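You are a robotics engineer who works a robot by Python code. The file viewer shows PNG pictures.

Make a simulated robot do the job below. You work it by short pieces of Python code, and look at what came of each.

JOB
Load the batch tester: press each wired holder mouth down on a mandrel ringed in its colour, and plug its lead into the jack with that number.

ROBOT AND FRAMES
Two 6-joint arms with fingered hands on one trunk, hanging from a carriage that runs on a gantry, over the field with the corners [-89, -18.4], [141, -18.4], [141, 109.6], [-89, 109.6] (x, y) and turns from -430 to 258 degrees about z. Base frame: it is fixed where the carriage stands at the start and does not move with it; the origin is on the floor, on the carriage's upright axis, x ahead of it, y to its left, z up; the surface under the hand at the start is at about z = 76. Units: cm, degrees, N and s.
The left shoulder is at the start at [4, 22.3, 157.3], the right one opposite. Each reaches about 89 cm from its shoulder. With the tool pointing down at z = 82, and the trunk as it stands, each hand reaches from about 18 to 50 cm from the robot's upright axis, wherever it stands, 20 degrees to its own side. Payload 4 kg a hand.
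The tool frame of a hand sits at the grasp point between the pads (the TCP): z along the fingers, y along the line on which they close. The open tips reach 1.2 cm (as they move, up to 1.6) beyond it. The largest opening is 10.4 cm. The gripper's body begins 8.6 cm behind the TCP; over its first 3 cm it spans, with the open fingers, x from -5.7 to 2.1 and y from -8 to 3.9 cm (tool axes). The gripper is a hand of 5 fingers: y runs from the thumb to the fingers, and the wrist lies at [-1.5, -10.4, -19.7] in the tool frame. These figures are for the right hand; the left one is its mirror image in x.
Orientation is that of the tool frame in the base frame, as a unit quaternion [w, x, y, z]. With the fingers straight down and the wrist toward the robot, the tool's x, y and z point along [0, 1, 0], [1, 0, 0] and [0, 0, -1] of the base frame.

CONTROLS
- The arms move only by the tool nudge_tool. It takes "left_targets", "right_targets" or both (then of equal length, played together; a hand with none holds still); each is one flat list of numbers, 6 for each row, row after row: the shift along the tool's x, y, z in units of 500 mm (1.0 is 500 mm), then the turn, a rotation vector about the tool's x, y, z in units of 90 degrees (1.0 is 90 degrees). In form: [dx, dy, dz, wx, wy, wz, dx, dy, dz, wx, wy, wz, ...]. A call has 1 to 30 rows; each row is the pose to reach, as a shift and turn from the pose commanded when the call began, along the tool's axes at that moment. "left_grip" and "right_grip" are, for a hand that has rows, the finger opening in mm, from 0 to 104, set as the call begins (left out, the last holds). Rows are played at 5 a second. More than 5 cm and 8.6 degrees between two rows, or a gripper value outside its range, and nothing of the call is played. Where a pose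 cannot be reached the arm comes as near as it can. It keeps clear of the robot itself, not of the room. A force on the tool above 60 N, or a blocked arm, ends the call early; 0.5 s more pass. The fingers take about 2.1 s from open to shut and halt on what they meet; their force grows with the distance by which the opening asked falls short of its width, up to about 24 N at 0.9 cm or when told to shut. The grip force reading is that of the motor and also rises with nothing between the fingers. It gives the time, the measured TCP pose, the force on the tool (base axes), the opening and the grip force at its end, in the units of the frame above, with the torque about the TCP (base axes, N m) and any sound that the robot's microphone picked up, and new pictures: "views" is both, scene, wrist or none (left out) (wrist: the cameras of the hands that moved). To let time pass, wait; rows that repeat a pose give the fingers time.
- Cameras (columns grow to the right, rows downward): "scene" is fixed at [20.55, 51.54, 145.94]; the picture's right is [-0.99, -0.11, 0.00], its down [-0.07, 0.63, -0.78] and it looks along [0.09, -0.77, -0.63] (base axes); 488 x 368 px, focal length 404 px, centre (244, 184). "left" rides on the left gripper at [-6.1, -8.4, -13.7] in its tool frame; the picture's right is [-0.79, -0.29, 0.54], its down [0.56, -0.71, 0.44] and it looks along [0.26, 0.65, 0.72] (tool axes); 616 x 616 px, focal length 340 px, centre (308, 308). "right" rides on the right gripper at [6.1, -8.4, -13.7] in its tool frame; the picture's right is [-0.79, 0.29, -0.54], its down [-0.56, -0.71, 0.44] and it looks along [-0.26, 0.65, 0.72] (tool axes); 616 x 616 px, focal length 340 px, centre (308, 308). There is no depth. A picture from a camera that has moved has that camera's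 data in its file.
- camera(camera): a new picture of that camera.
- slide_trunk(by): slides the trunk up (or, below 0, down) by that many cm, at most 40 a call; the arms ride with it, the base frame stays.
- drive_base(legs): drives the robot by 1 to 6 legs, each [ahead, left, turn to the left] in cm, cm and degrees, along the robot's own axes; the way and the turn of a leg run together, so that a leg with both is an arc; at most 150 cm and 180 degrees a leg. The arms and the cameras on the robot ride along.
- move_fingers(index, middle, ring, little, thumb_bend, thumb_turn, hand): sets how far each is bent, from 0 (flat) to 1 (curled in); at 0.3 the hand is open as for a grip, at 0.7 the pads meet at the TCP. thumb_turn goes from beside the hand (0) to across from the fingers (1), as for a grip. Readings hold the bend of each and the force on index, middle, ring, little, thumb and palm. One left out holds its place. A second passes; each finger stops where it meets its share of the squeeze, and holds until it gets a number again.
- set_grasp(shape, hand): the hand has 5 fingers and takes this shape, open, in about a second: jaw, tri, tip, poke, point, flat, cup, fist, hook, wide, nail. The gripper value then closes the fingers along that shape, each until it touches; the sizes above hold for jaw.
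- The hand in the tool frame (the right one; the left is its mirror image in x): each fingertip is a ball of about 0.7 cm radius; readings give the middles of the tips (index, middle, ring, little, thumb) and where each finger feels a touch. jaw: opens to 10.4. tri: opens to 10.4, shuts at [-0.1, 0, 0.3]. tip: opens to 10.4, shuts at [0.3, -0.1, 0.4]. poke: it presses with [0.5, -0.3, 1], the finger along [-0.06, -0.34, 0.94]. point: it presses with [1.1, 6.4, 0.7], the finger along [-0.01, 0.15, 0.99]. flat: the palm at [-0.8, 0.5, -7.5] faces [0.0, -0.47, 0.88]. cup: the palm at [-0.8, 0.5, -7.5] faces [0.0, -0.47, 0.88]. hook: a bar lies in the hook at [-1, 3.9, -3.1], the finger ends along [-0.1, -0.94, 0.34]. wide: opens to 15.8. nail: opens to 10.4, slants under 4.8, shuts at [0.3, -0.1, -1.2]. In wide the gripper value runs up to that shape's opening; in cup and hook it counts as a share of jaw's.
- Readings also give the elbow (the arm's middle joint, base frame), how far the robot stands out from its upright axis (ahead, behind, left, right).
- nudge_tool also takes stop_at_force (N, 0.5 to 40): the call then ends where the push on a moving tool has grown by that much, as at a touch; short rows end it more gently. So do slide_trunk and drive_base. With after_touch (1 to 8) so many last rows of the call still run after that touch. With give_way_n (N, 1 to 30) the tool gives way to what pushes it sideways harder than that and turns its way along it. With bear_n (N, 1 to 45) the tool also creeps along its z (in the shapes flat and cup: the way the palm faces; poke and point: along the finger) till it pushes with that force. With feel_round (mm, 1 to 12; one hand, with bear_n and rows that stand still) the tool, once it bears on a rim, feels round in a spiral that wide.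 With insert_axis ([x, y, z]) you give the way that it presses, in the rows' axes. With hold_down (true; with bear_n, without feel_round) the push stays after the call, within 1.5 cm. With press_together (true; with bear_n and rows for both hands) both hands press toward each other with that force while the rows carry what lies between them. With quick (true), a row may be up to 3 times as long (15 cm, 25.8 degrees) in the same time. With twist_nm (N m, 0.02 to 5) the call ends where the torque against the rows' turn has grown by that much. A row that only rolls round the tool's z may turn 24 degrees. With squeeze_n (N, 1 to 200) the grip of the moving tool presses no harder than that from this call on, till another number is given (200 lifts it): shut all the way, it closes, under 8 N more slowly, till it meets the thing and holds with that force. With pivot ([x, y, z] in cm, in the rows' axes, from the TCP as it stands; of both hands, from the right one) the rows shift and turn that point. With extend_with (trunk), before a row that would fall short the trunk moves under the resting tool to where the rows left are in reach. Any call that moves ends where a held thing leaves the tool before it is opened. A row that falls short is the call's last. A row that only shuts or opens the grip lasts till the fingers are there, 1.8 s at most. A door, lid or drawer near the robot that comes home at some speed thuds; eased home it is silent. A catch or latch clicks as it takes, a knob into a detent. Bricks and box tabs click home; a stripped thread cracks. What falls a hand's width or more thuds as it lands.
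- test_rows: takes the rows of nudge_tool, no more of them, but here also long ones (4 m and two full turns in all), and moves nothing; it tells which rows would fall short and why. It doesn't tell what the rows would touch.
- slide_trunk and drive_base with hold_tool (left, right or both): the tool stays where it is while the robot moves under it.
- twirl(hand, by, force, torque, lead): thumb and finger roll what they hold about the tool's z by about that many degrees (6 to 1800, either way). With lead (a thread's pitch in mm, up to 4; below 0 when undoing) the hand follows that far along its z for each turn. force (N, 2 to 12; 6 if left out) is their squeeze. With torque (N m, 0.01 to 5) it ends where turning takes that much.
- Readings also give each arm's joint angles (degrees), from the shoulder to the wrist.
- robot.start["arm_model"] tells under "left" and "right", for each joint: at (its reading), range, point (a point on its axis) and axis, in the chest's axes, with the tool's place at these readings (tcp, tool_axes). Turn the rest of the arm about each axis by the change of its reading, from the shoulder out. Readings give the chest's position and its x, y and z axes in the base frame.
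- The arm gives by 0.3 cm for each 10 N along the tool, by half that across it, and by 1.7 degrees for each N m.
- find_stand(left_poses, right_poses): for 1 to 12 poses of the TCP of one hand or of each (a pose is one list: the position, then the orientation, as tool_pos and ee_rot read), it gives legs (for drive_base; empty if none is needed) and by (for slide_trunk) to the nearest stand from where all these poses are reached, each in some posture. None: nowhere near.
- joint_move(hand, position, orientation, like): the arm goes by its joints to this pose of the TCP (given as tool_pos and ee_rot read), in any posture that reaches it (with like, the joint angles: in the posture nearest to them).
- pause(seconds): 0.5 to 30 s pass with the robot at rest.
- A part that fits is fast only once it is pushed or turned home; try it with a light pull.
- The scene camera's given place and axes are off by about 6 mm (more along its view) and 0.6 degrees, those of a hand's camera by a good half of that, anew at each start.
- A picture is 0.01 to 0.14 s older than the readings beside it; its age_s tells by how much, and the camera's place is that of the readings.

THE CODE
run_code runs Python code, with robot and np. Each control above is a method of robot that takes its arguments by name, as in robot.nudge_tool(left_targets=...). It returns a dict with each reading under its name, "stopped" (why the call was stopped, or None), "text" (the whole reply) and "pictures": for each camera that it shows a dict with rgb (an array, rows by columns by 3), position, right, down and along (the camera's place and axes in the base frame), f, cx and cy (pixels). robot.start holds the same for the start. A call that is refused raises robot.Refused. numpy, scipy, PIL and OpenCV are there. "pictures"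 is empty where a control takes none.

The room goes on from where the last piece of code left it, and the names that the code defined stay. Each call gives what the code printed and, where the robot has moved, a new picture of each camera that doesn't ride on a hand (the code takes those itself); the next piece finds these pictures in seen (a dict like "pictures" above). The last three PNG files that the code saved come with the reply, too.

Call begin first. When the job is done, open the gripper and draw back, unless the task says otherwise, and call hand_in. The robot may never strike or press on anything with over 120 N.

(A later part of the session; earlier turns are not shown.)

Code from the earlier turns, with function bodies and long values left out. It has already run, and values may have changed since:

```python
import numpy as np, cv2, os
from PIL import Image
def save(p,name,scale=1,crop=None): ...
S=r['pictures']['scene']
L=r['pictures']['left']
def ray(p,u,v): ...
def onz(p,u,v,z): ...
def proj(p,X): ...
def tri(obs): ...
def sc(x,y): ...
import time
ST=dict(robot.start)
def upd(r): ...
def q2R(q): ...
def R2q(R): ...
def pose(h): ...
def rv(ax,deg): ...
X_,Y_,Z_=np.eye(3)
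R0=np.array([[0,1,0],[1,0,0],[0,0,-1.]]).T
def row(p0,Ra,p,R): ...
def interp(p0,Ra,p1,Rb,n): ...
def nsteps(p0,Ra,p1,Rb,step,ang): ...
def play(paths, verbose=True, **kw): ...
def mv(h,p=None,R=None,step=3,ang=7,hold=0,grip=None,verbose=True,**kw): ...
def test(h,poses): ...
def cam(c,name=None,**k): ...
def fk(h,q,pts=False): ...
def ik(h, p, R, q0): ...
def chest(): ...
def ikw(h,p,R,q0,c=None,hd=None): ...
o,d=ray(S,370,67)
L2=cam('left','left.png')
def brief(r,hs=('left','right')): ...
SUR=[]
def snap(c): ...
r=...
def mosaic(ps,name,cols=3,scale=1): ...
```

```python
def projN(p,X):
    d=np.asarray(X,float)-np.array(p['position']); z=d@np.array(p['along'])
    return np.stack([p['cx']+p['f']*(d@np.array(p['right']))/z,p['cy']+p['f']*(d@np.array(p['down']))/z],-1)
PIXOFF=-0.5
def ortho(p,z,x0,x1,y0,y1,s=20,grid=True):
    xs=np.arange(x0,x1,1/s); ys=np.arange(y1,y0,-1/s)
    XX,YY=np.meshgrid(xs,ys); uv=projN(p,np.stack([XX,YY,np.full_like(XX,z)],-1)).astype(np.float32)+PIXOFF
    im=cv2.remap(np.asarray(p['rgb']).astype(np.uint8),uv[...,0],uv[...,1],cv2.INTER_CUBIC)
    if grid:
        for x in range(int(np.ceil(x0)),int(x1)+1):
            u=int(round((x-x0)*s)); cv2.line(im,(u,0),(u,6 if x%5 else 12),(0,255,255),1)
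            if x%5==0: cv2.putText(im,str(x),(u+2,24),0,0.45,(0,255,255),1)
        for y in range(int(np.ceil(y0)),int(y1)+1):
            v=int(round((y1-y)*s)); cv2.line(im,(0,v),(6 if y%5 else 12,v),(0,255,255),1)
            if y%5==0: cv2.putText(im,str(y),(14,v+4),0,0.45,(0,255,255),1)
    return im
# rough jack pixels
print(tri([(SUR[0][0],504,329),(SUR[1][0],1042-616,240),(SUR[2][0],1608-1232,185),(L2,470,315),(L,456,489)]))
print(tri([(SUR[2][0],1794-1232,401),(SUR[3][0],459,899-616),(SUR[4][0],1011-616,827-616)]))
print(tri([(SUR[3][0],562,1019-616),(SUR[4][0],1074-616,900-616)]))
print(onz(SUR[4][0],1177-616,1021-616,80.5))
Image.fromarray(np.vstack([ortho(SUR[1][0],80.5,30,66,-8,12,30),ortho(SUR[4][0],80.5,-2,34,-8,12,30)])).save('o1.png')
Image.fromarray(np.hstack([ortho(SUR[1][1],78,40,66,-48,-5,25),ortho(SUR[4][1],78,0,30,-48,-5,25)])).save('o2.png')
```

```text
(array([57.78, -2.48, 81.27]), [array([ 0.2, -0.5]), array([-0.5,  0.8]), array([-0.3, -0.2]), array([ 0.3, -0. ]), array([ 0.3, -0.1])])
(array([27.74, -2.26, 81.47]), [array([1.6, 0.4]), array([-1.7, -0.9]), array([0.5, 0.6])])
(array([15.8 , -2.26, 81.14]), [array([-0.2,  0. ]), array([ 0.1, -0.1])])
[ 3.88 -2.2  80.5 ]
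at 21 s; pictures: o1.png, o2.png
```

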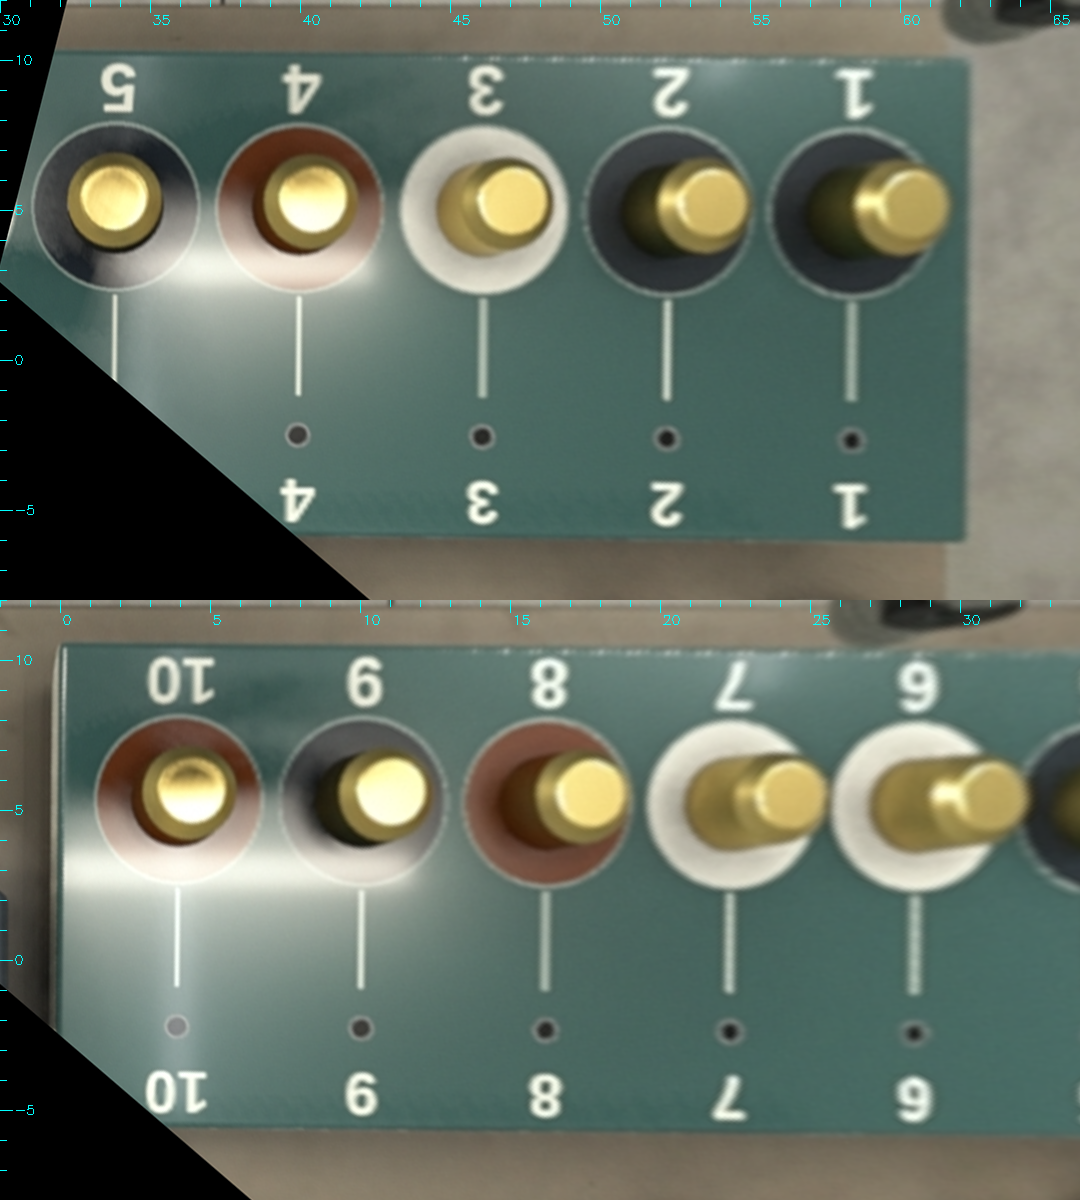

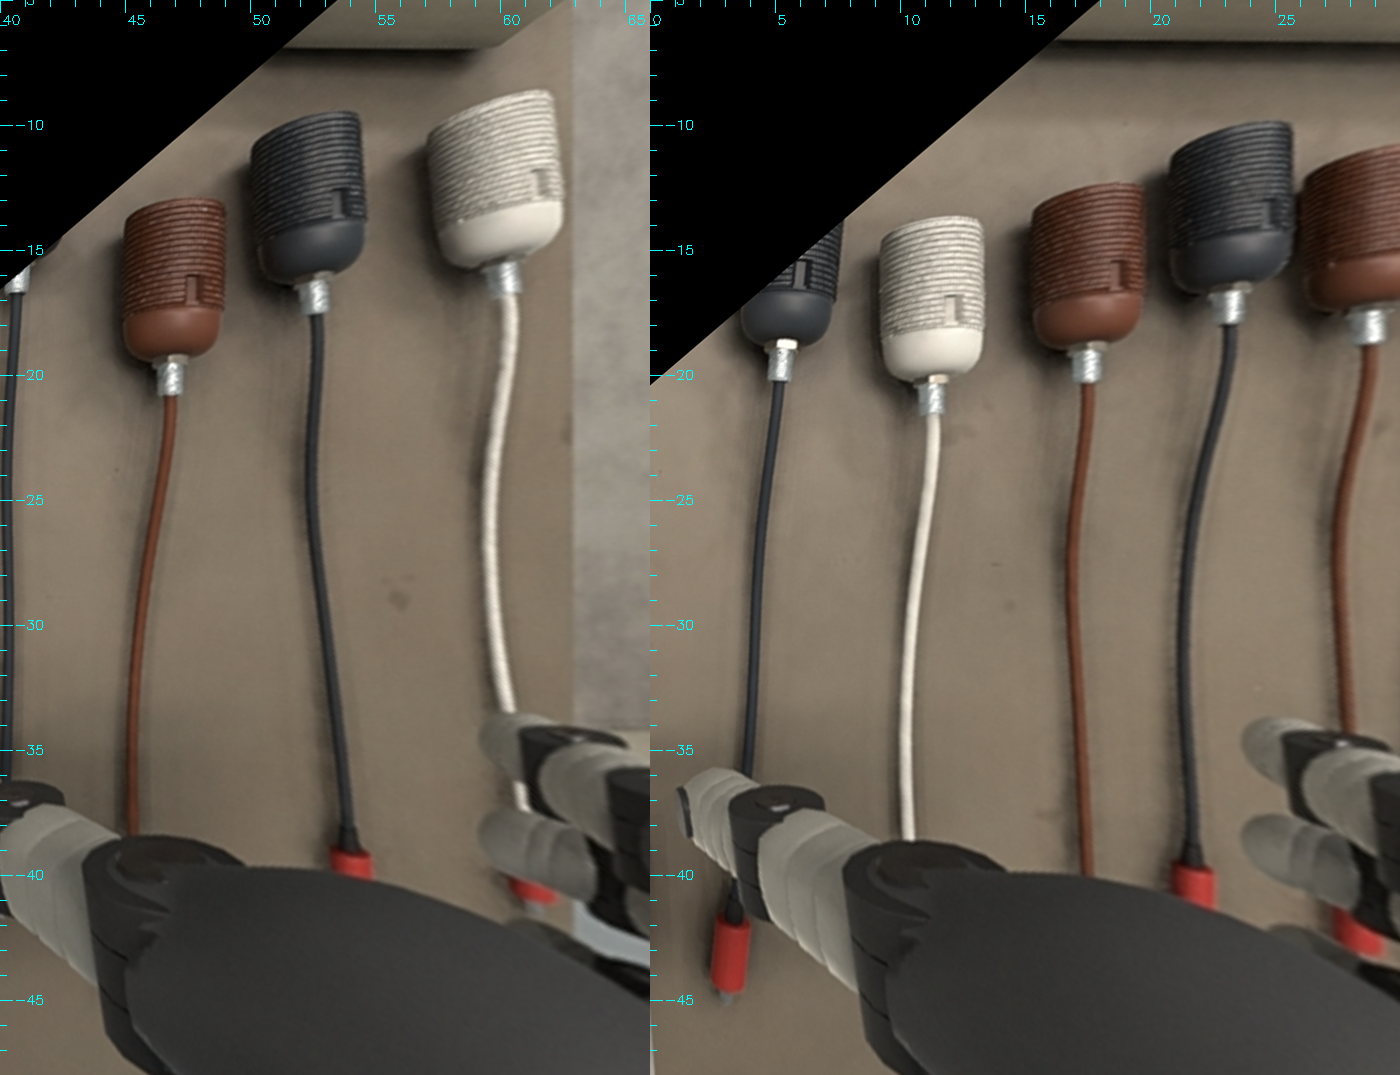

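```python
Rpick=rv(X_,45)@R0; Rplace=rv(X_,-45)@R0
def show(h,p,R,c,hd,q0=(0,20,0,90,0,-40,0)):
    q,e,P=ikw(h,p,R,q0,c,hd); print(h,'c',np.array(c),hd,'q',np.round(q),'e',round(e,1),'elbow',P[3],'wrist',P[5]); return q
for hd,cy in((-20,-18),(-30,-15),(-45,-5),(-60,5),(-75,15)):
  for cz in (140,):
    for dx in (35,45,55):
        c=np.array([52.5-dx,cy,cz])
        show('left',(52.5,-13.5,78),Rpick,c,hd)
print()
for hd,cy in((0,0),(-20,0),(-30,-15),(-45,-5),(-45,15)):
  for cz in (140,):
    for dx in (35,45,55):
        c=np.array([57.8-dx,cy,cz])
        show('left',(57.8,5,85),Rplace,c,hd)
print()
for hd,cy in((0,0),(-20,10),(20,-10)):
  for cz in (140,):
    for dx in (35,45,55):
        c=np.array([57.8-dx,cy,cz])
        show('right',(57.8,-2.5,83),Rpick,c,hd)
```

```text
left c [ 17.5 -18.  140. ] -20 q [-10. -23.   0.  57. -99. -61.  63.] e 2.9 elbow [ 21.67 -10.1  108.3 ] wrist [ 42.89 -24.66  90.9 ]
left c [  7.5 -18.  140. ] -20 q [  3. -21.   0.  49. -90. -64.  56.] e 0.0 elbow [ 19.33 -11.48 108.02] wrist [ 42.05 -26.39  92.99]
left c [ -2.5 -18.  140. ] -20 q [ 23. -15.   0.  25. -85. -62.  62.] e 0.0 elbow [ 20.86 -12.07 110.61] wrist [ 42.05 -26.39  92.99]
left c [ 17.5 -15.  140. ] -30 q [-10. -23.   0.  60. -92. -68.  63.] e 1.7 elbow [ 23.22  -8.09 108.28] wrist [ 42.94 -25.52  91.79]
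left c [  7.5 -15.  140. ] -30 q [  2. -18.   0.  53. -83. -69.  57.] e 0.0 elbow [ 20.66  -9.11 107.43] wrist [ 42.05 -26.39  92.99]
left c [ -2.5 -15.  140. ] -30 q [ 19. -11.   0.  34. -77. -67.  60.] e 0.0 elbow [ 20.81 -10.41 109.08] wrist [ 42.05 -26.39  92.99]
left c [ 17.5  -5.  140. ] -45 q [ -0. -23.   0.  51. -82. -82.  69.] e 1.1 elbow [ 28.69  -3.67 108.32] wrist [ 42.93 -26.16  92.31]
left c [  7.5  -5.  140. ] -45 q [ 10. -16.   0.  46. -74. -80.  64.] e 0.0 elbow [ 25.48  -4.7  107.85] wrist [ 42.05 -26.39  92.99]
left c [ -2.5  -5.  140. ] -45 q [ 24.  -8.   0.  27. -67. -75.  67.] e 0.0 elbow [ 24.56  -7.21 110.13] wrist [ 42.05 -26.39  92.99]
left c [ 17.5   5.  140. ] -60 q [ 11. -20.   0.  42. -69. -92.  76.] e 0.0 elbow [ 33.26  -1.1  108.81] wrist [ 42.05 -26.38  92.99]
left c [  7.5   5.  140. ] -60 q [ 19. -11.   0.  36. -62. -87.  72.] e 0.0 elbow [ 30.07  -2.54 109.01] wrist [ 42.05 -26.39  92.99]
left c [ -2.5   5.  140. ] -60 q [ 35.  -2.   0.  10. -57. -76.  77.] e 0.0 elbow [ 28.55  -7.17 113.46] wrist [ 42.05 -26.38  92.99]
left c [ 17.5  15.  140. ] -75 q [ 25. -12.   0.  27. -52. -96.  84.] e 0.0 elbow [ 37.28  -1.15 110.68] wrist [ 42.05 -26.38  92.99]
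left c [  7.5  15.  140. ] -75 q [ 31.  -3.   0.  17. -48. -88.  82.] e 0.0 elbow [ 33.37  -3.42 112.26] wrist [ 42.05 -26.38  92.99]
left c [ -2.5  15.  140. ] -75 q [ 40.   5.   0.   2. -47. -76.  81.] e 1.6 elbow [ 29.22  -5.9  115.71] wrist [ 41.48 -24.99  94.27]

left c [ 22.8   0.  140. ] 0 q [-21. -13.   0. 108.  37. -53.  -7.] e 0.0 elbow [ 17.4   14.41 107.71] wrist [47.35 19.99 97.89]
left c [ 12.8   0.  140. ] 0 q [ -5. -11.   0.  94.  35. -53.  -2.] e 0.0 elbow [ 16.7   15.8  106.07] wrist [47.35 19.99 97.89]
left c [  2.8   0.  140. ] 0 q [ 12.  -8.   0.  74.  38. -49.  -1.] e 0.0 elbow [ 16.88  17.28 107.34] wrist [47.35 19.99 97.89]
left c [ 22.8   0.  140. ] -20 q [-35.  -0.   0. 115.  37. -32.  12.] e 0.0 elbow [ 18.16  25.28 109.93] wrist [47.35 19.99 97.89]
left c [ 12.8   0.  140. ] -20 q [-20.   6.   0. 105.  37. -36.  20.] e 0.0 elbow [ 17.15  25.83 106.76] wrist [47.35 19.99 97.89]
left c [  2.8   0.  140. ] -20 q [ -4.  10.   0.  91.  42. -38.  19.] e 0.0 elbow [ 16.74  24.99 105.97] wrist [47.35 19.99 97.89]
left c [ 22.8 -15.  140. ] -30 q [-56.  36.   0. 112.  67.   4.  18.] e 0.0 elbow [ 29.06  30.68 122.14] wrist [47.35 19.99 97.89]
left c [ 12.8 -15.  140. ] -30 q [-44.  42.   0. 105.  69.  -3.  24.] e 0.0 elbow [ 25.53  29.97 119.38] wrist [47.35 19.99 97.89]
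left c [  2.8 -15.  140. ] -30 q [-27.  45.   0.  92.  89. -13.   8.] e 0.0 elbow [ 22.53  27.6  117.02] wrist [47.35 19.99 97.89]
left c [ 22.8  -5.  140. ] -45 q [-60.  32.   0. 118. 113.  16. -24.] e 0.0 elbow [ 37.7   37.76 122.95] wrist [47.35 19.99 97.89]
left c [ 12.8  -5.  140. ] -45 q [-47.  30.   0.  99.  37.   7.  52.] e 3.6 elbow [ 29.34  34.01 117.42] wrist [48.72 21.95 94.98]
left c [  2.8  -5.  140. ] -45 q [-37.  36.   0.  89.   8.   3.  87.] e 1.4 elbow [ 25.63  32.21 115.78] wrist [48.54 20.18 97.4 ]
left c [ 22.8  15.  140. ] -45 q [-37. -16.   0. 109.  -3. -16.  47.] e 0.0 elbow [ 22.38  33.61 111.72] wrist [47.35 19.99 97.89]
left c [ 12.8  15.  140. ] -45 q [-26.  -1.   0. 102.  -5. -21.  63.] e 0.0 elbow [ 22.13  36.27 107.78] wrist [47.35 19.99 97.89]
left c [  2.8  15.  140. ] -45 q [-15.  10.   0.  93.   5. -23.  65.] e 0.0 elbow [ 21.69  36.51 106.53] wrist [47.35 19.99 97.89]

right c [ 22.8   0.  140. ] 0 q [-20. -16.   0. 103.  36. -50. -11.] e 0.0 elbow [ 18.14 -12.58 108.  ] wrist [ 47.35 -17.51  95.89]
right c [ 12.8   0.  140. ] 0 q [ -4. -14.   0.  89.  34. -49.  -5.] e 0.0 elbow [ 17.32 -14.21 106.42] wrist [ 47.35 -17.51  95.89]
right c [  2.8   0.  140. ] 0 q [ 14. -11.   0.  68.  38. -44.  -4.] e 0.0 elbow [ 17.68 -15.96 107.83] wrist [ 47.35 -17.51  95.89]
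right c [ 22.8  10.  140. ] -20 q [ -8. -14.   0.  93.  41. -66. -20.] e 0.0 elbow [ 20.24  -4.1  106.47] wrist [ 47.35 -17.51  95.89]
right c [ 12.8  10.  140. ] -20 q [  9. -15.   0.  74.  39. -61. -19.] e 0.0 elbow [ 19.57  -6.69 107.62] wrist [ 47.35 -17.51  95.89]
right c [  2.8  10.  140. ] -20 q [ 33. -14.   0.  37.  48. -48. -26.] e 0.0 elbow [ 21.4  -11.44 113.77] wrist [ 47.35 -17.51  95.89]
right c [ 22.8 -10.  140. ] 20 q [-26. -22.   0. 104.  26. -33.   1.] e 0.0 elbow [ 19.02 -21.47 110.04] wrist [ 47.35 -17.51  95.89]
right c [ 12.8 -10.  140. ] 20 q [-12. -14.   0.  94.  23. -35.  14.] e 0.0 elbow [ 17.87 -23.13 106.66] wrist [ 47.35 -17.51  95.89]
right c [  2.8 -10.  140. ] 20 q [  4.  -7.   0.  79.  26. -34.  18.] e 0.0 elbow [ 17.79 -23.86 106.12] wrist [ 47.35 -17.51  95.89]
at 21 s; pictures: none, as the robot has not moved
```

```python
def search(h,p,R,hds,cys,czs,dxs,q0=(10,0,0,60,-60,-60,60),top=12,sg=1):
    out=[]
    for hd in hds:
      for cy in cys:
        for cz in czs:
          for dx in dxs:
            c=np.array([p[0]-dx,cy,cz]); q,e,P=ikw(h,p,R,q0,c,hd)
            if e>0.05: continue
            m=min(q[1]+11+0.15*max(q[0],0),(q[3]-15)/2,(110-abs(q[5]))/2,(abs(q[5])-5)/1.5)
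            out.append((m,hd,cy,cz,dx,q,P[3]))
    out.sort(key=lambda t:-t[0])
    for o in out[:top]: print(round(o[0],1),o[1:5],np.round(o[5]),o[6])
t0=time.time()
search('left',(52.5,-13.5,78),Rpick,(-45,-60,-75),(-15,-5,5),(130,138),(30,40,50),top=25)
print(time.time()-t0)
r=upd(robot.set_grasp(shape='tri',hand='left')); print(ST['left_fingertips'],ST['left_bend'],ST['left_gripper_width'])
r=upd(robot.set_grasp(shape='tri',hand='right')); print(ST['right_fingertips'],ST['right_bend'])
r=mv('left',grip=45,hold=5); print(ST['left_fingertips'],ST['left_bend'])
r=mv('right',grip=14,hold=8); print(ST['right_fingertips'],ST['right_bend'])
mosaic([snap('left'),snap('right')],'lr.png',2)
save(cam('scene'),'scene.png',4,(290,30,488,330))
```

```text
12.0 (-60, -15, 138, 50) [-11.   3.   0.  77. -50. -86.  58.] [ 23.83  -3.43 103.67]
8.8 (-60, -5, 138, 50) [  4.  -3.   0.  62. -56. -88.  59.] [ 25.02  -2.68 103.89]
8.1 (-75, -15, 138, 50) [-24.  13.   0.  86. -34. -94.  69.] [ 29.54  -0.8  106.02]
7.7 (-75, -15, 138, 40) [-28.  -2.   0.  90. -48. -95.  70.] [ 30.75  -0.44 106.14]
7.4 (-75, 5, 138, 50) [  8.   4.   0.  57. -44. -95.  66.] [ 29.33  -0.27 104.47]
7.3 (-60, 5, 138, 50) [ 21.  -7.   0.  37. -59. -87.  67.] [ 27.85  -2.65 107.31]
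7.1 (-60, -15, 130, 50) [-14.   4.   0.  95. -50. -96.  46.] [23.39 -1.56 95.94]
7.0 (-75, -5, 138, 50) [ -8.   8.   0.  74. -40. -96.  65.] [ 29.05  -0.08 103.81]
6.9 (-60, -5, 130, 50) [  1.  -3.   0.  81. -57. -96.  46.] [23.81 -1.28 95.68]
5.9 (-75, -5, 138, 40) [-13.  -5.   0.  79. -52. -98.  67.] [ 31.12   0.71 103.89]
5.2 (-60, 5, 130, 50) [ 16.  -8.   0.  61. -61. -96.  52.] [25.68 -0.4  98.08]
4.6 (-45, -15, 138, 50) [ -0.  -6.   0.  65. -65. -77.  52.] [ 20.4   -6.83 103.79]
4.6 (-75, 5, 138, 40) [   3.   -7.    0.   63.  -53. -100.   69.] [ 32.34   1.1  104.05]
3.4 (-75, -15, 130, 40) [ -32.   -2.    0.  107.  -50. -103.   59.] [30.02  1.72 99.2 ]
2.7 (-45, -15, 130, 50) [ -3.  -8.   0.  84. -64. -84.  38.] [18.4  -6.37 95.83]
2.5 (-60, -15, 138, 40) [-19.  -8.   0.  82. -62. -86.  60.] [ 25.4   -2.88 104.79]
2.1 (-75, -15, 130, 50) [ -29.   17.    0.  104.  -31. -106.   63.] [31.34  2.3  99.71]
1.8 (-75, 5, 130, 50) [   5.    5.    0.   76.  -45. -106.   55.] [29.37  1.98 96.07]
1.7 (-75, -5, 130, 40) [ -16.   -6.    0.   97.  -55. -107.   55.] [30.13  2.22 96.22]
1.3 (-75, -5, 130, 50) [ -12.   10.    0.   92.  -39. -107.   56.] [29.86  2.23 96.2 ]
0.8 (-75, 5, 130, 40) [   0.   -8.    0.   81.  -57. -108.   56.] [31.18  2.65 95.94]
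0.7 (-45, -5, 138, 50) [ 14. -12.   0.  46. -70. -80.  60.] [ 23.62  -5.04 106.08]
0.0 (-60, -15, 130, 40) [-22. -11.   0. 100. -64. -92.  48.] [23.21 -2.05 97.54]
-2.2 (-60, -5, 138, 40) [ -5. -13.   0.  69. -66. -90.  62.] [ 27.16  -1.56 104.36]
-2.7 (-45, -5, 130, 50) [  9. -15.   0.  67. -71. -86.  44.] [20.66 -4.33 97.71]
1.6871864795684814
[[-1.06, 5.8, 0.27], [0.99, 5.92, 0.4], [2.6, -0.78, -4.96], [4.19, -1.1, -5.63], [-0.06, -5.96, 0.25]] [0.3, 0.3, 0.92, 0.93, 0.3, 0.98] 10.41
[[1.07, 5.84, 0.29], [-1.06, 5.91, 0.41], [-2.63, -0.81, -5.01], [-4.18, -1.1, -5.71], [-0.04, -5.87, 0.24]] [0.3, 0.3, 0.92, 0.93, 0.3, 0.98]
t=25.1 stop=None
  left: p=[7.0, 7.92, 95.38] F=[-0.2, 0.2, -0.3] T=[0.0, -0.01, -0.03] w=4.52 gf=0.0 ff=[0.1, 0.1, 0.0, 0.1, 0.0, 0.1] j=[-2.8, -11.4, 0.0, 93.9, -10.7, -53.9, -1.1]
  !! left_mean force: [0.1, 0.11, 0.04]
  !! right_mean force: [-0.05, 0.12, -0.06]
[[-0.72, 3.04, 0.45], [0.94, 2.92, 0.42], [2.59, -0.7, -5.46], [4.2, -0.98, -6.15], [-0.06, -3.02, 0.34]] [0.53, 0.53, 0.95, 0.96, 0.52, 1.0]
t=28.7 stop=None
  right: p=[6.13, -31.54, 92.33] F=[-0.5, -0.2, -0.3] T=[0.05, 0.04, 0.0] w=1.43 gf=0.1 ff=[0.1, 0.0, 0.1, 0.0, 0.0, 0.1] j=[-3.8, -11.5, 0.0, 88.8, -11.7, -48.0, 0.3]
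  !! left_mean force: [0.05, -0.04, -0.03]
  !! right_mean force: [-0.03, -0.13, -0.08]
[[0.67, 1.42, 0.41], [-0.96, 1.43, 0.4], [-2.57, -0.68, -5.57], [-4.27, -0.97, -6.02], [-0.01, -1.48, 0.31]] [0.65, 0.65, 0.95, 0.96, 0.65, 1.0]
at 29 s; pictures: scene, lr.png, scene.png
```

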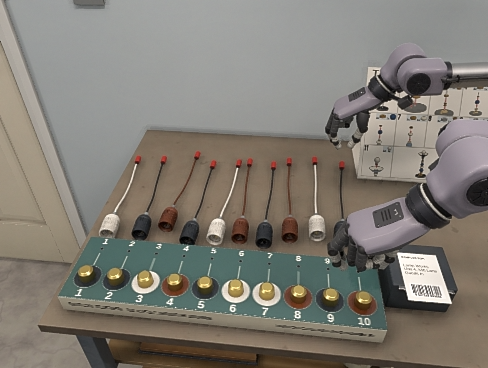

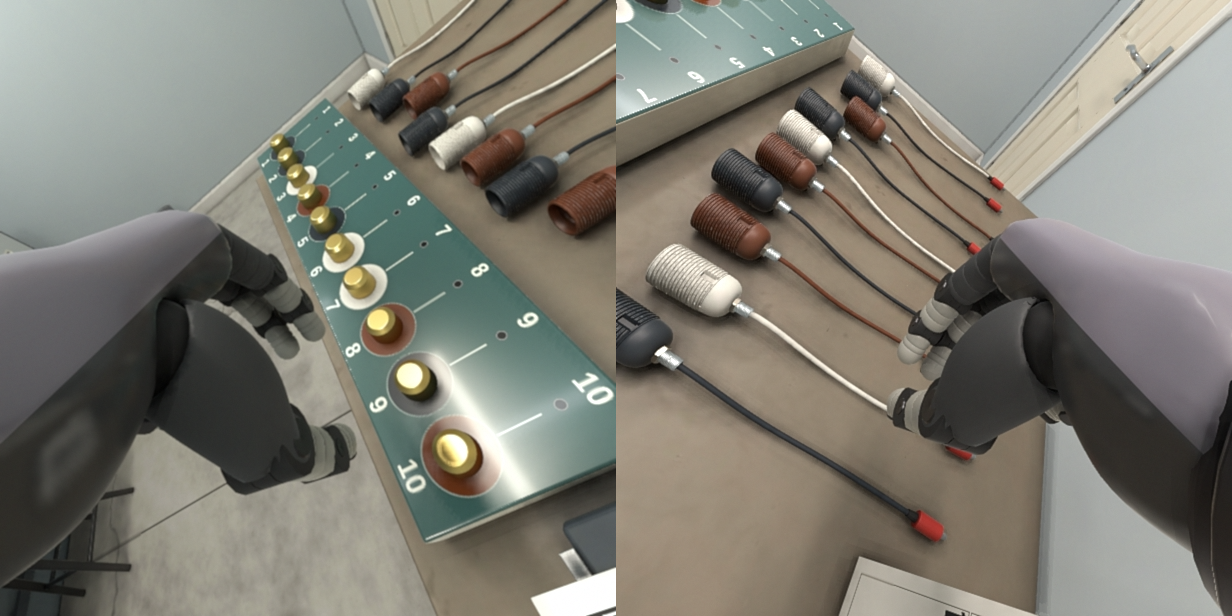

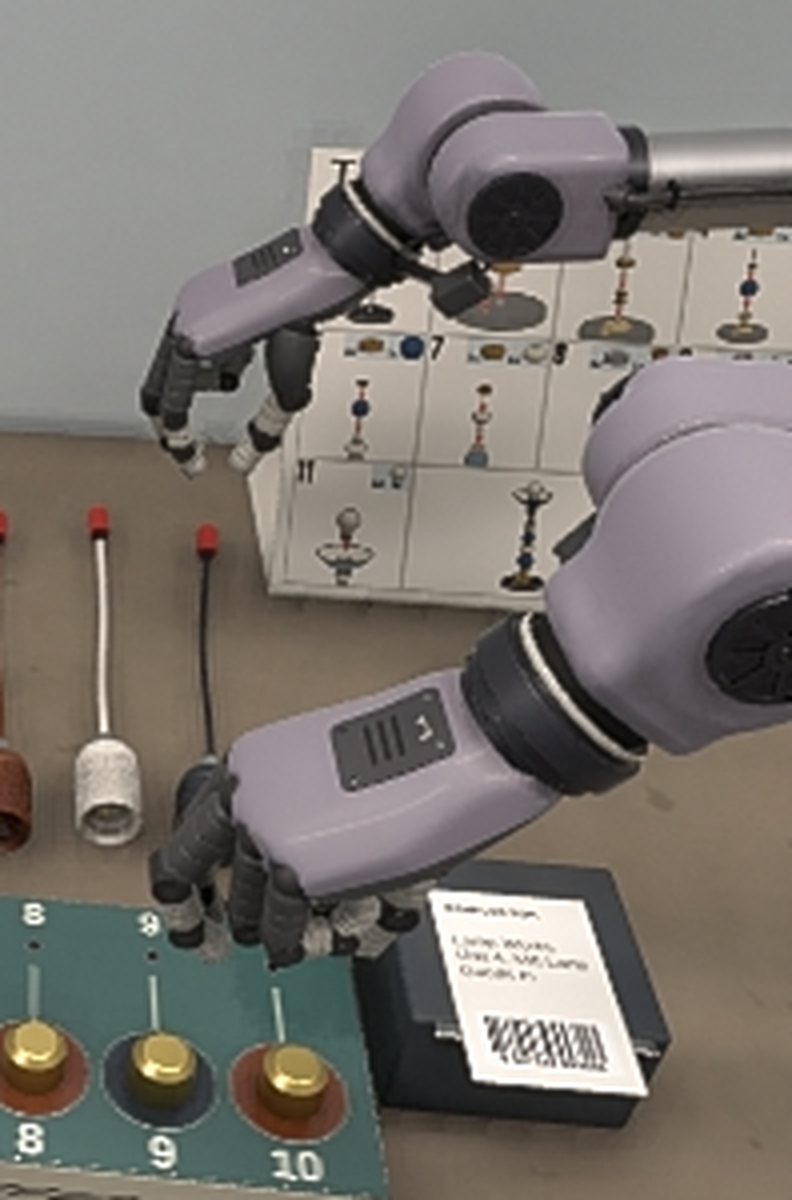

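```python
def brief(r,hs=('left','right')):
    s=f"t={r.get('time_s')} stop={r.get('stopped')}"
    for h in hs:
        s+=f"\n  {h}: p={ST[h+'_tool_pos']} F={r.get(h+'_mean force',ST[h+'_force'])} T={ST[h+'_torque']} w={ST[h+'_gripper_width']} gf={ST[h+'_grasp_force']} ff={ST[h+'_finger forces']} j={[round(x) for x in ST[h+'_joint angles']]}"
    for k,v in r.items():
        if k not in robot.start and 'joints allow' not in k and 'mean force' not in k and not k.startswith(('left_' if 'left' not in hs else '@','right_' if 'right' not in hs else '@')): s+=f"\n  !! {k}: {v}"
    print(s)
r=upd(robot.slide_trunk(by=10))
r=upd(robot.drive_base(legs=[[20,15,0]])); print(ST['robot x, y, heading'],ST['chest position'])
c,_=chest()
r=mv('left',c+(42,30,-42),rv(X_,80)@R0)
a=snap('left')
r=mv('left',None,rv(X_,80)@rv(Z_,-50)@R0)
b=snap('left')
r=mv('left',None,rv(X_,120)@rv(Z_,-50)@R0)
b2=snap('left')
print(a['along'],b['along'],b2['along'],proj(a,S['position']),proj(b,S['position']),proj(b2,S['position']))
mosaic([a,b,b2],'lr.png',3)
```

```text
[-19.61, 2.6, 0.2] [-19.53, 2.83, 161.49]
t=33.2 stop=None
  left: p=[27.14, 22.9, 105.53] F=[0.4, -0.8, 0.4] T=[0.0, 0.02, -0.01] w=4.52 gf=0.0 ff=[0.1, 0.0, 0.0, 0.1, 0.1, 0.0] j=[-3, -12, 0, 94, -11, -54, -1]
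  !! left hand out of reach, approached as far as the arm can: row 1 (row 1: the arm would meet the robot's body; short by 1.4 cm and 6.0 degrees)
t=33.4 stop=None
  left: p=[27.13, 22.91, 105.53] F=[-0.7, -0.1, 0.0] T=[-0.01, 0.0, -0.01] w=4.52 gf=0.0 ff=[0.1, 0.1, 0.0, 0.1, 0.0, 0.1] j=[-3, -12, 0, 94, -11, -54, -1]
  !! left hand out of reach, approached as far as the arm can: row 1 (row 1: the arm would meet the robot's body; short by 0.0 cm and 7.0 degrees)
t=33.7 stop=None
  left: p=[27.13, 22.92, 105.53] F=[-0.6, 0.1, -0.9] T=[0.01, 0.03, 0.02] w=4.52 gf=0.1 ff=[0.0, 0.1, 0.0, 0.0, 0.1, 0.1] j=[-3, -12, 0, 94, -11, -54, -1]
  !! left hand out of reach, approached as far as the arm can: row 1 (row 1: the arm would meet the robot's body; short by 0.0 cm and 7.0 degrees)
[ 0.65  0.26 -0.72] [ 0.65  0.26 -0.72] [ 0.65  0.26 -0.72] [1946.42   48.05] [1944.88   48.69] [1945.53   48.79]
at 34 s; pictures: scene, lr.png
```

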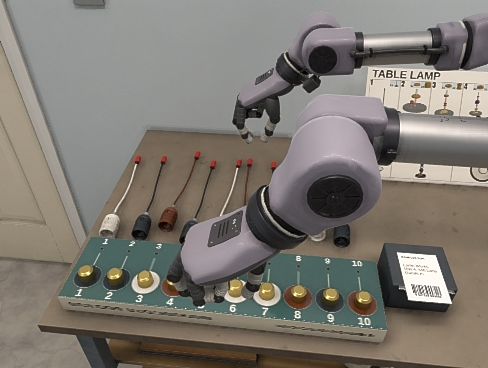

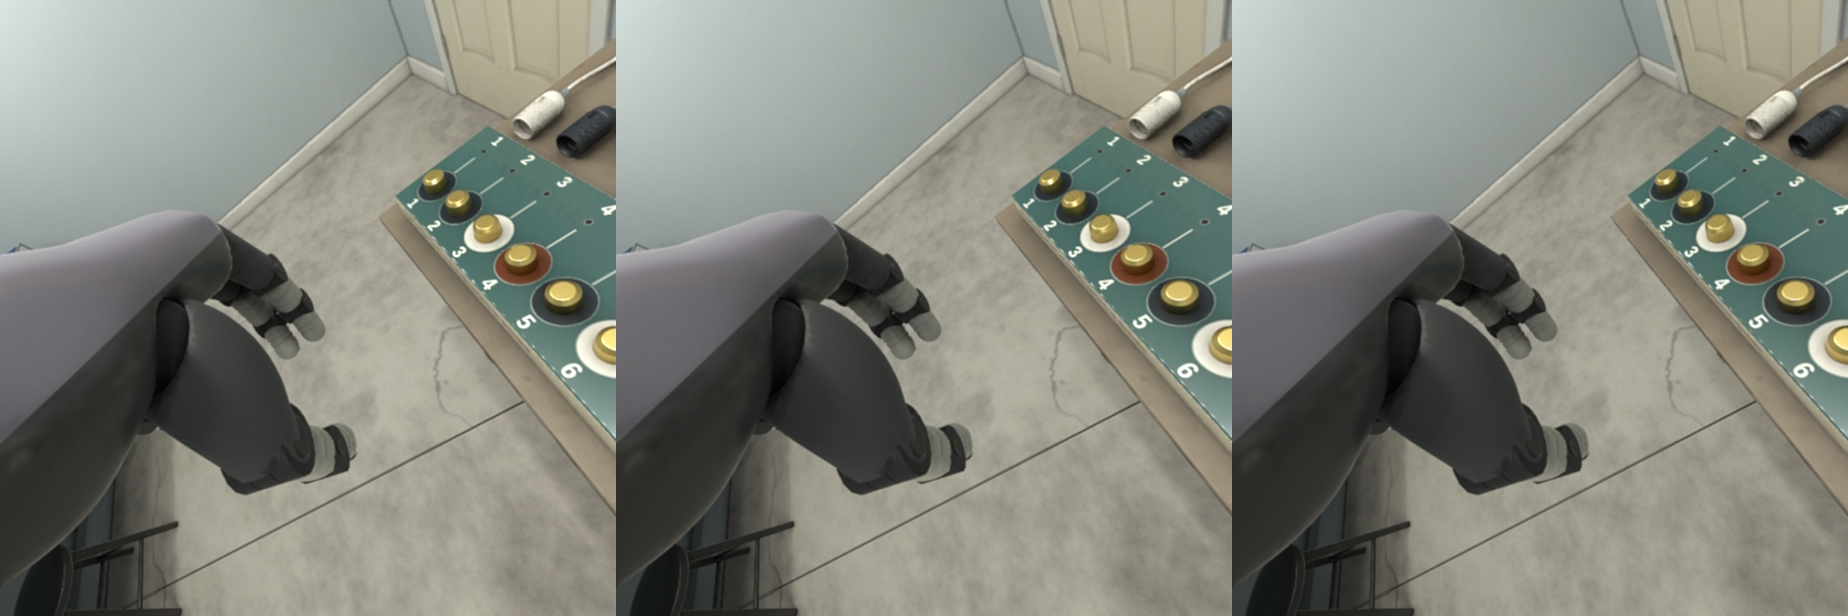

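```python
class Short(Exception): pass
def chk(h,pl,verbose=False):
    q=np.array(ST[h+'_joint angles']); Q=[];E=[]
    for p,R in pl:
        q2,e,P=ikw(h,p,R,q); 
        if verbose: print(np.round(q2),round(e,2),P[3])
        Q.append(q2);E.append(e); q=q2
    return np.array(Q),np.array(E)
def play(paths,verbose=True,check=True,**kw):
    a={}
    for h,pl in paths.items():
        p0,Ra=pose(h)
        a[h+'_targets']=[float(x) for p,R in pl for x in row(p0,Ra,p,R)]
    if check:
        t=robot.test_rows(**a)['text']
        if 'would fall short' in t: raise Short(t)
    r=upd(robot.nudge_tool(**a,**kw))
    if verbose: brief(r,tuple(paths))
    if any('out of reach' in k for k in r): raise Short(r['text'])
    return r
c,_=chest()
r=mv('left',c+(42,42,-45),R0)
r=mv('left',c+(40,52,-36),rv(X_,80)@R0)
a=snap('left')
r=mv('left',c+(36,52,-33),rv(Z_,45)@rv(X_,80)@R0)
b=snap('left')
print(a['along'],b['along'],a['position'],proj(a,S['position']),proj(b,S['position']))
mosaic([a,b],'lr.png',2)
```

```text
t=36.1 stop=None
  left: p=[22.48, 44.79, 116.53] F=[0.1, -0.5, -0.5] T=[-0.01, 0.04, -0.01] w=4.52 gf=0.0 ff=[0.0, 0.1, 0.0, 0.1, 0.0, 0.1] j=[-16, 40, 0, 115, 27, -58, 18]
t=39.0 stop=None
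  left: p=[20.66, 54.89, 125.36] F=[-0.2, 0.6, -0.3] T=[0.0, 0.0, 0.01] w=4.49 gf=0.0 ff=[0.0, 0.1, 0.1, 0.0, 0.0, 0.0] j=[-15, 18, 0, 101, -66, -56, 6]
t=40.9 stop=None
  left: p=[16.52, 54.87, 128.53] F=[0.6, -0.3, 0.7] T=[0.02, 0.02, 0.03] w=4.49 gf=0.0 ff=[0.1, 0.0, 0.1, 0.1, 0.0, 0.1] j=[8, 12, 0, 85, -71, -97, 4]
[0.65 0.75 0.13] [-0.08  0.99  0.13] [ 12.25  40.23 121.63] [-72.3  538.38] [-71.59 498.06]
at 41 s; pictures: scene, lr.png
```

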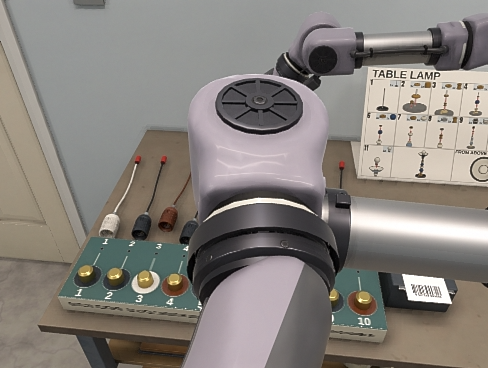

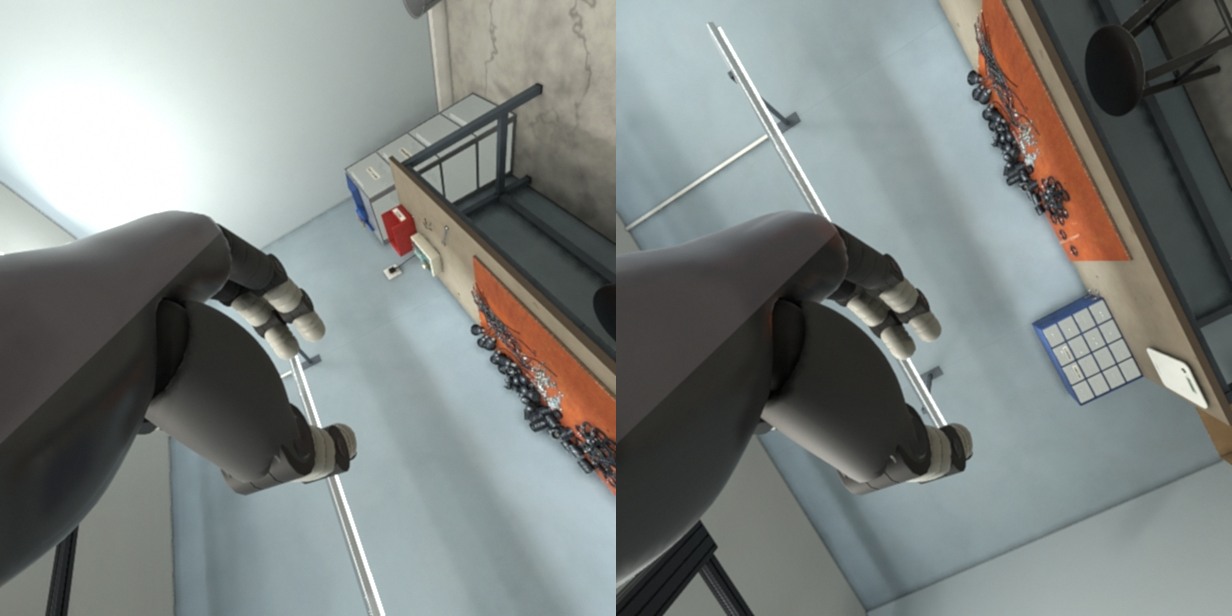

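```python
c,_=chest()
r=mv('left',c+(30,46,-46),R0)
def drive_to(x,y,hd=0,**kw):
    c,Rc=chest(); h0=np.degrees(np.arctan2(Rc[1,0],Rc[0,0]))
    d=Rc.T@np.array([x-c[0],y-c[1],0]); dh=hd-h0
    if abs(dh)<0.6: dh=0
    if abs(dh)>0:
        legs=[[float(d[0]),float(d[1]),0],[0,0,float(dh)]] if np.linalg.norm(d)>0.3 else [[0,0,float(dh)]]
    else: legs=[[float(d[0]),float(d[1]),0]]
    r=upd(robot.drive_base(legs=legs,**kw))
    print('base',ST['chest position'],ST['robot x, y, heading'][2],r['stopped']); return r
def trunk_to(z,**kw):
    r=upd(robot.slide_trunk(by=float(z-chest()[0][2]),**kw)); return r
c,_=chest()
r=mv('right',c+(46,-28,-52),R0,grip=60)
drive_to(-15,25); trunk_to(148)
CAL=[]
def rs(p,R):
    mv('right',p,R,verbose=False,hold=1); CAL.append(snap('right')); print(ST['right_tool_pos'],np.round(ST['right_joint angles']))
rs((31,-4,96),R0)
rs((34,-8,98),rv(Y_,20)@R0)
rs((31,5,97),rv(X_,30)@R0)
rs((31,-14,96),rv(X_,-30)@R0)
rs((31,-10,96),rv(Z_,-30)@R0)
rs((31,0,96),rv(Z_,40)@R0)
mosaic(CAL,'right.png',3)
```

```text
Traceback (most recent call last):
  File "code14", line 3, in <module>
    r=mv('left',c+(30,46,-46),R0)
  File "code3", line 45, in mv
    r=play({h:pl[:30]},verbose=verbose,**kw); pl=pl[30:]
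  File "code13", line 17, in play
    if 'would fall short' in t: raise Short(t)
                                ^^^^^^^^^^^^^^
Short: left hand would fall short: row 11, 12, 13 (row 11: the arm can't take that pose from this posture; short by 0.8 cm and 4.0 degrees; the last pose is in reach with the trunk moved by -55.0 cm; with extend_with the robot looks for a place from which the rows are in reach)
left fingertips at the last pose, as now bent (base frame): [[13.3, 48.0, 115.1], [13.2, 49.8, 115.1], [9.6, 51.5, 121.0], [9.3, 53.1, 121.7], [7.3, 48.9, 115.2]]
at 41 s; pictures: scene
```

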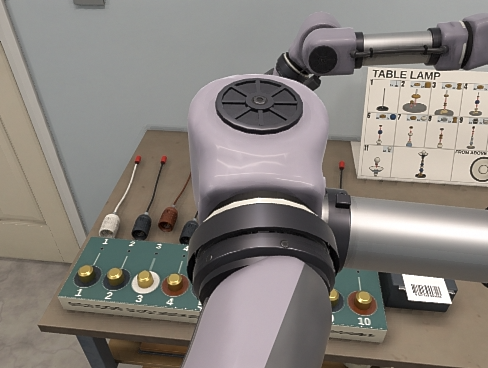

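```python
c,_=chest()
r=mv('left',c+(40,44,-50),R0)
r=mv('left',c+(30,42,-58),R0)
def drive_to(x,y,hd=0,**kw):
    c,Rc=chest(); h0=np.degrees(np.arctan2(Rc[1,0],Rc[0,0]))
    d=Rc.T@np.array([x-c[0],y-c[1],0]); dh=hd-h0
    if abs(dh)<0.6: dh=0
    if abs(dh)>0:
        legs=[[float(d[0]),float(d[1]),0],[0,0,float(dh)]] if np.linalg.norm(d)>0.3 else [[0,0,float(dh)]]
    else: legs=[[float(d[0]),float(d[1]),0]]
    r=upd(robot.drive_base(legs=legs,**kw))
    print('base',ST['chest position'],ST['robot x, y, heading'][2],r['stopped']); return r
def trunk_to(z,**kw):
    r=upd(robot.slide_trunk(by=float(z-chest()[0][2]),**kw)); return r
c,_=chest()
r=mv('right',c+(46,-28,-52),R0,grip=60)
drive_to(-15,25); trunk_to(148)
CAL=[]
def rs(p,R):
    try: mv('right',p,R,verbose=False,hold=1)
    except Short as e: print(str(e)[:200]); return
    CAL.append(snap('right')); print(ST['right_tool_pos'],np.round(ST['right_joint angles']))
rs((31,-4,96),R0)
rs((34,-8,98),rv(Y_,20)@R0)
rs((31,5,97),rv(X_,30)@R0)
rs((31,-14,96),rv(X_,-30)@R0)
rs((31,-10,96),rv(Z_,-30)@R0)
rs((31,0,96),rv(Z_,40)@R0)
mosaic(CAL,'right.png',3)
```

```text
t=43.9 stop=None
  left: p=[20.24, 46.81, 111.51] F=[-0.4, 0.3, 0.2] T=[-0.03, 0.0, 0.02] w=4.49 gf=0.0 ff=[0.0, 0.0, 0.1, 0.0, 0.0, 0.1] j=[-20, 39, 0, 109, 28, -49, 15]
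t=45.4 stop=None
  left: p=[10.58, 44.84, 103.42] F=[-0.2, -0.4, -0.9] T=[0.01, -0.03, -0.03] w=4.49 gf=0.1 ff=[0.0, 0.1, 0.0, 0.0, 0.0, 0.0] j=[-34, 31, 0, 105, 18, -34, 15]
t=46.7 stop=None
  right: p=[26.3, -24.92, 109.27] F=[-0.5, 0.6, 0.1] T=[0.04, 0.0, -0.01] w=5.81 gf=0.0 ff=[0.0, 0.0, 0.1, 0.0, 0.0, 0.0] j=[-4, 2, 0, 104, 1, -62, 0]
base [-15.13, 24.72, 161.68] 0.0 None
[31.01, -3.98, 95.94] [ -4.   3.   0. 104.   3. -63.   1.]
[33.92, -8.1, 97.97] [ 14.   9.   0.  90.   9. -87.   0.]
[31.18, 5.04, 97.09] [ -5.   6.   0. 105.  32. -61.   7.]
[31.13, -13.96, 95.88] [ -4.   4.   0.  94. -26. -54.  -1.]
[30.99, -9.98, 96.12] [ -3.   5.   0.  99. -15. -64.  34.]
[30.76, 0.04, 95.94] [  1.   9.   0. 103.  32. -74. -39.]
at 62 s; pictures: scene, right.png
```

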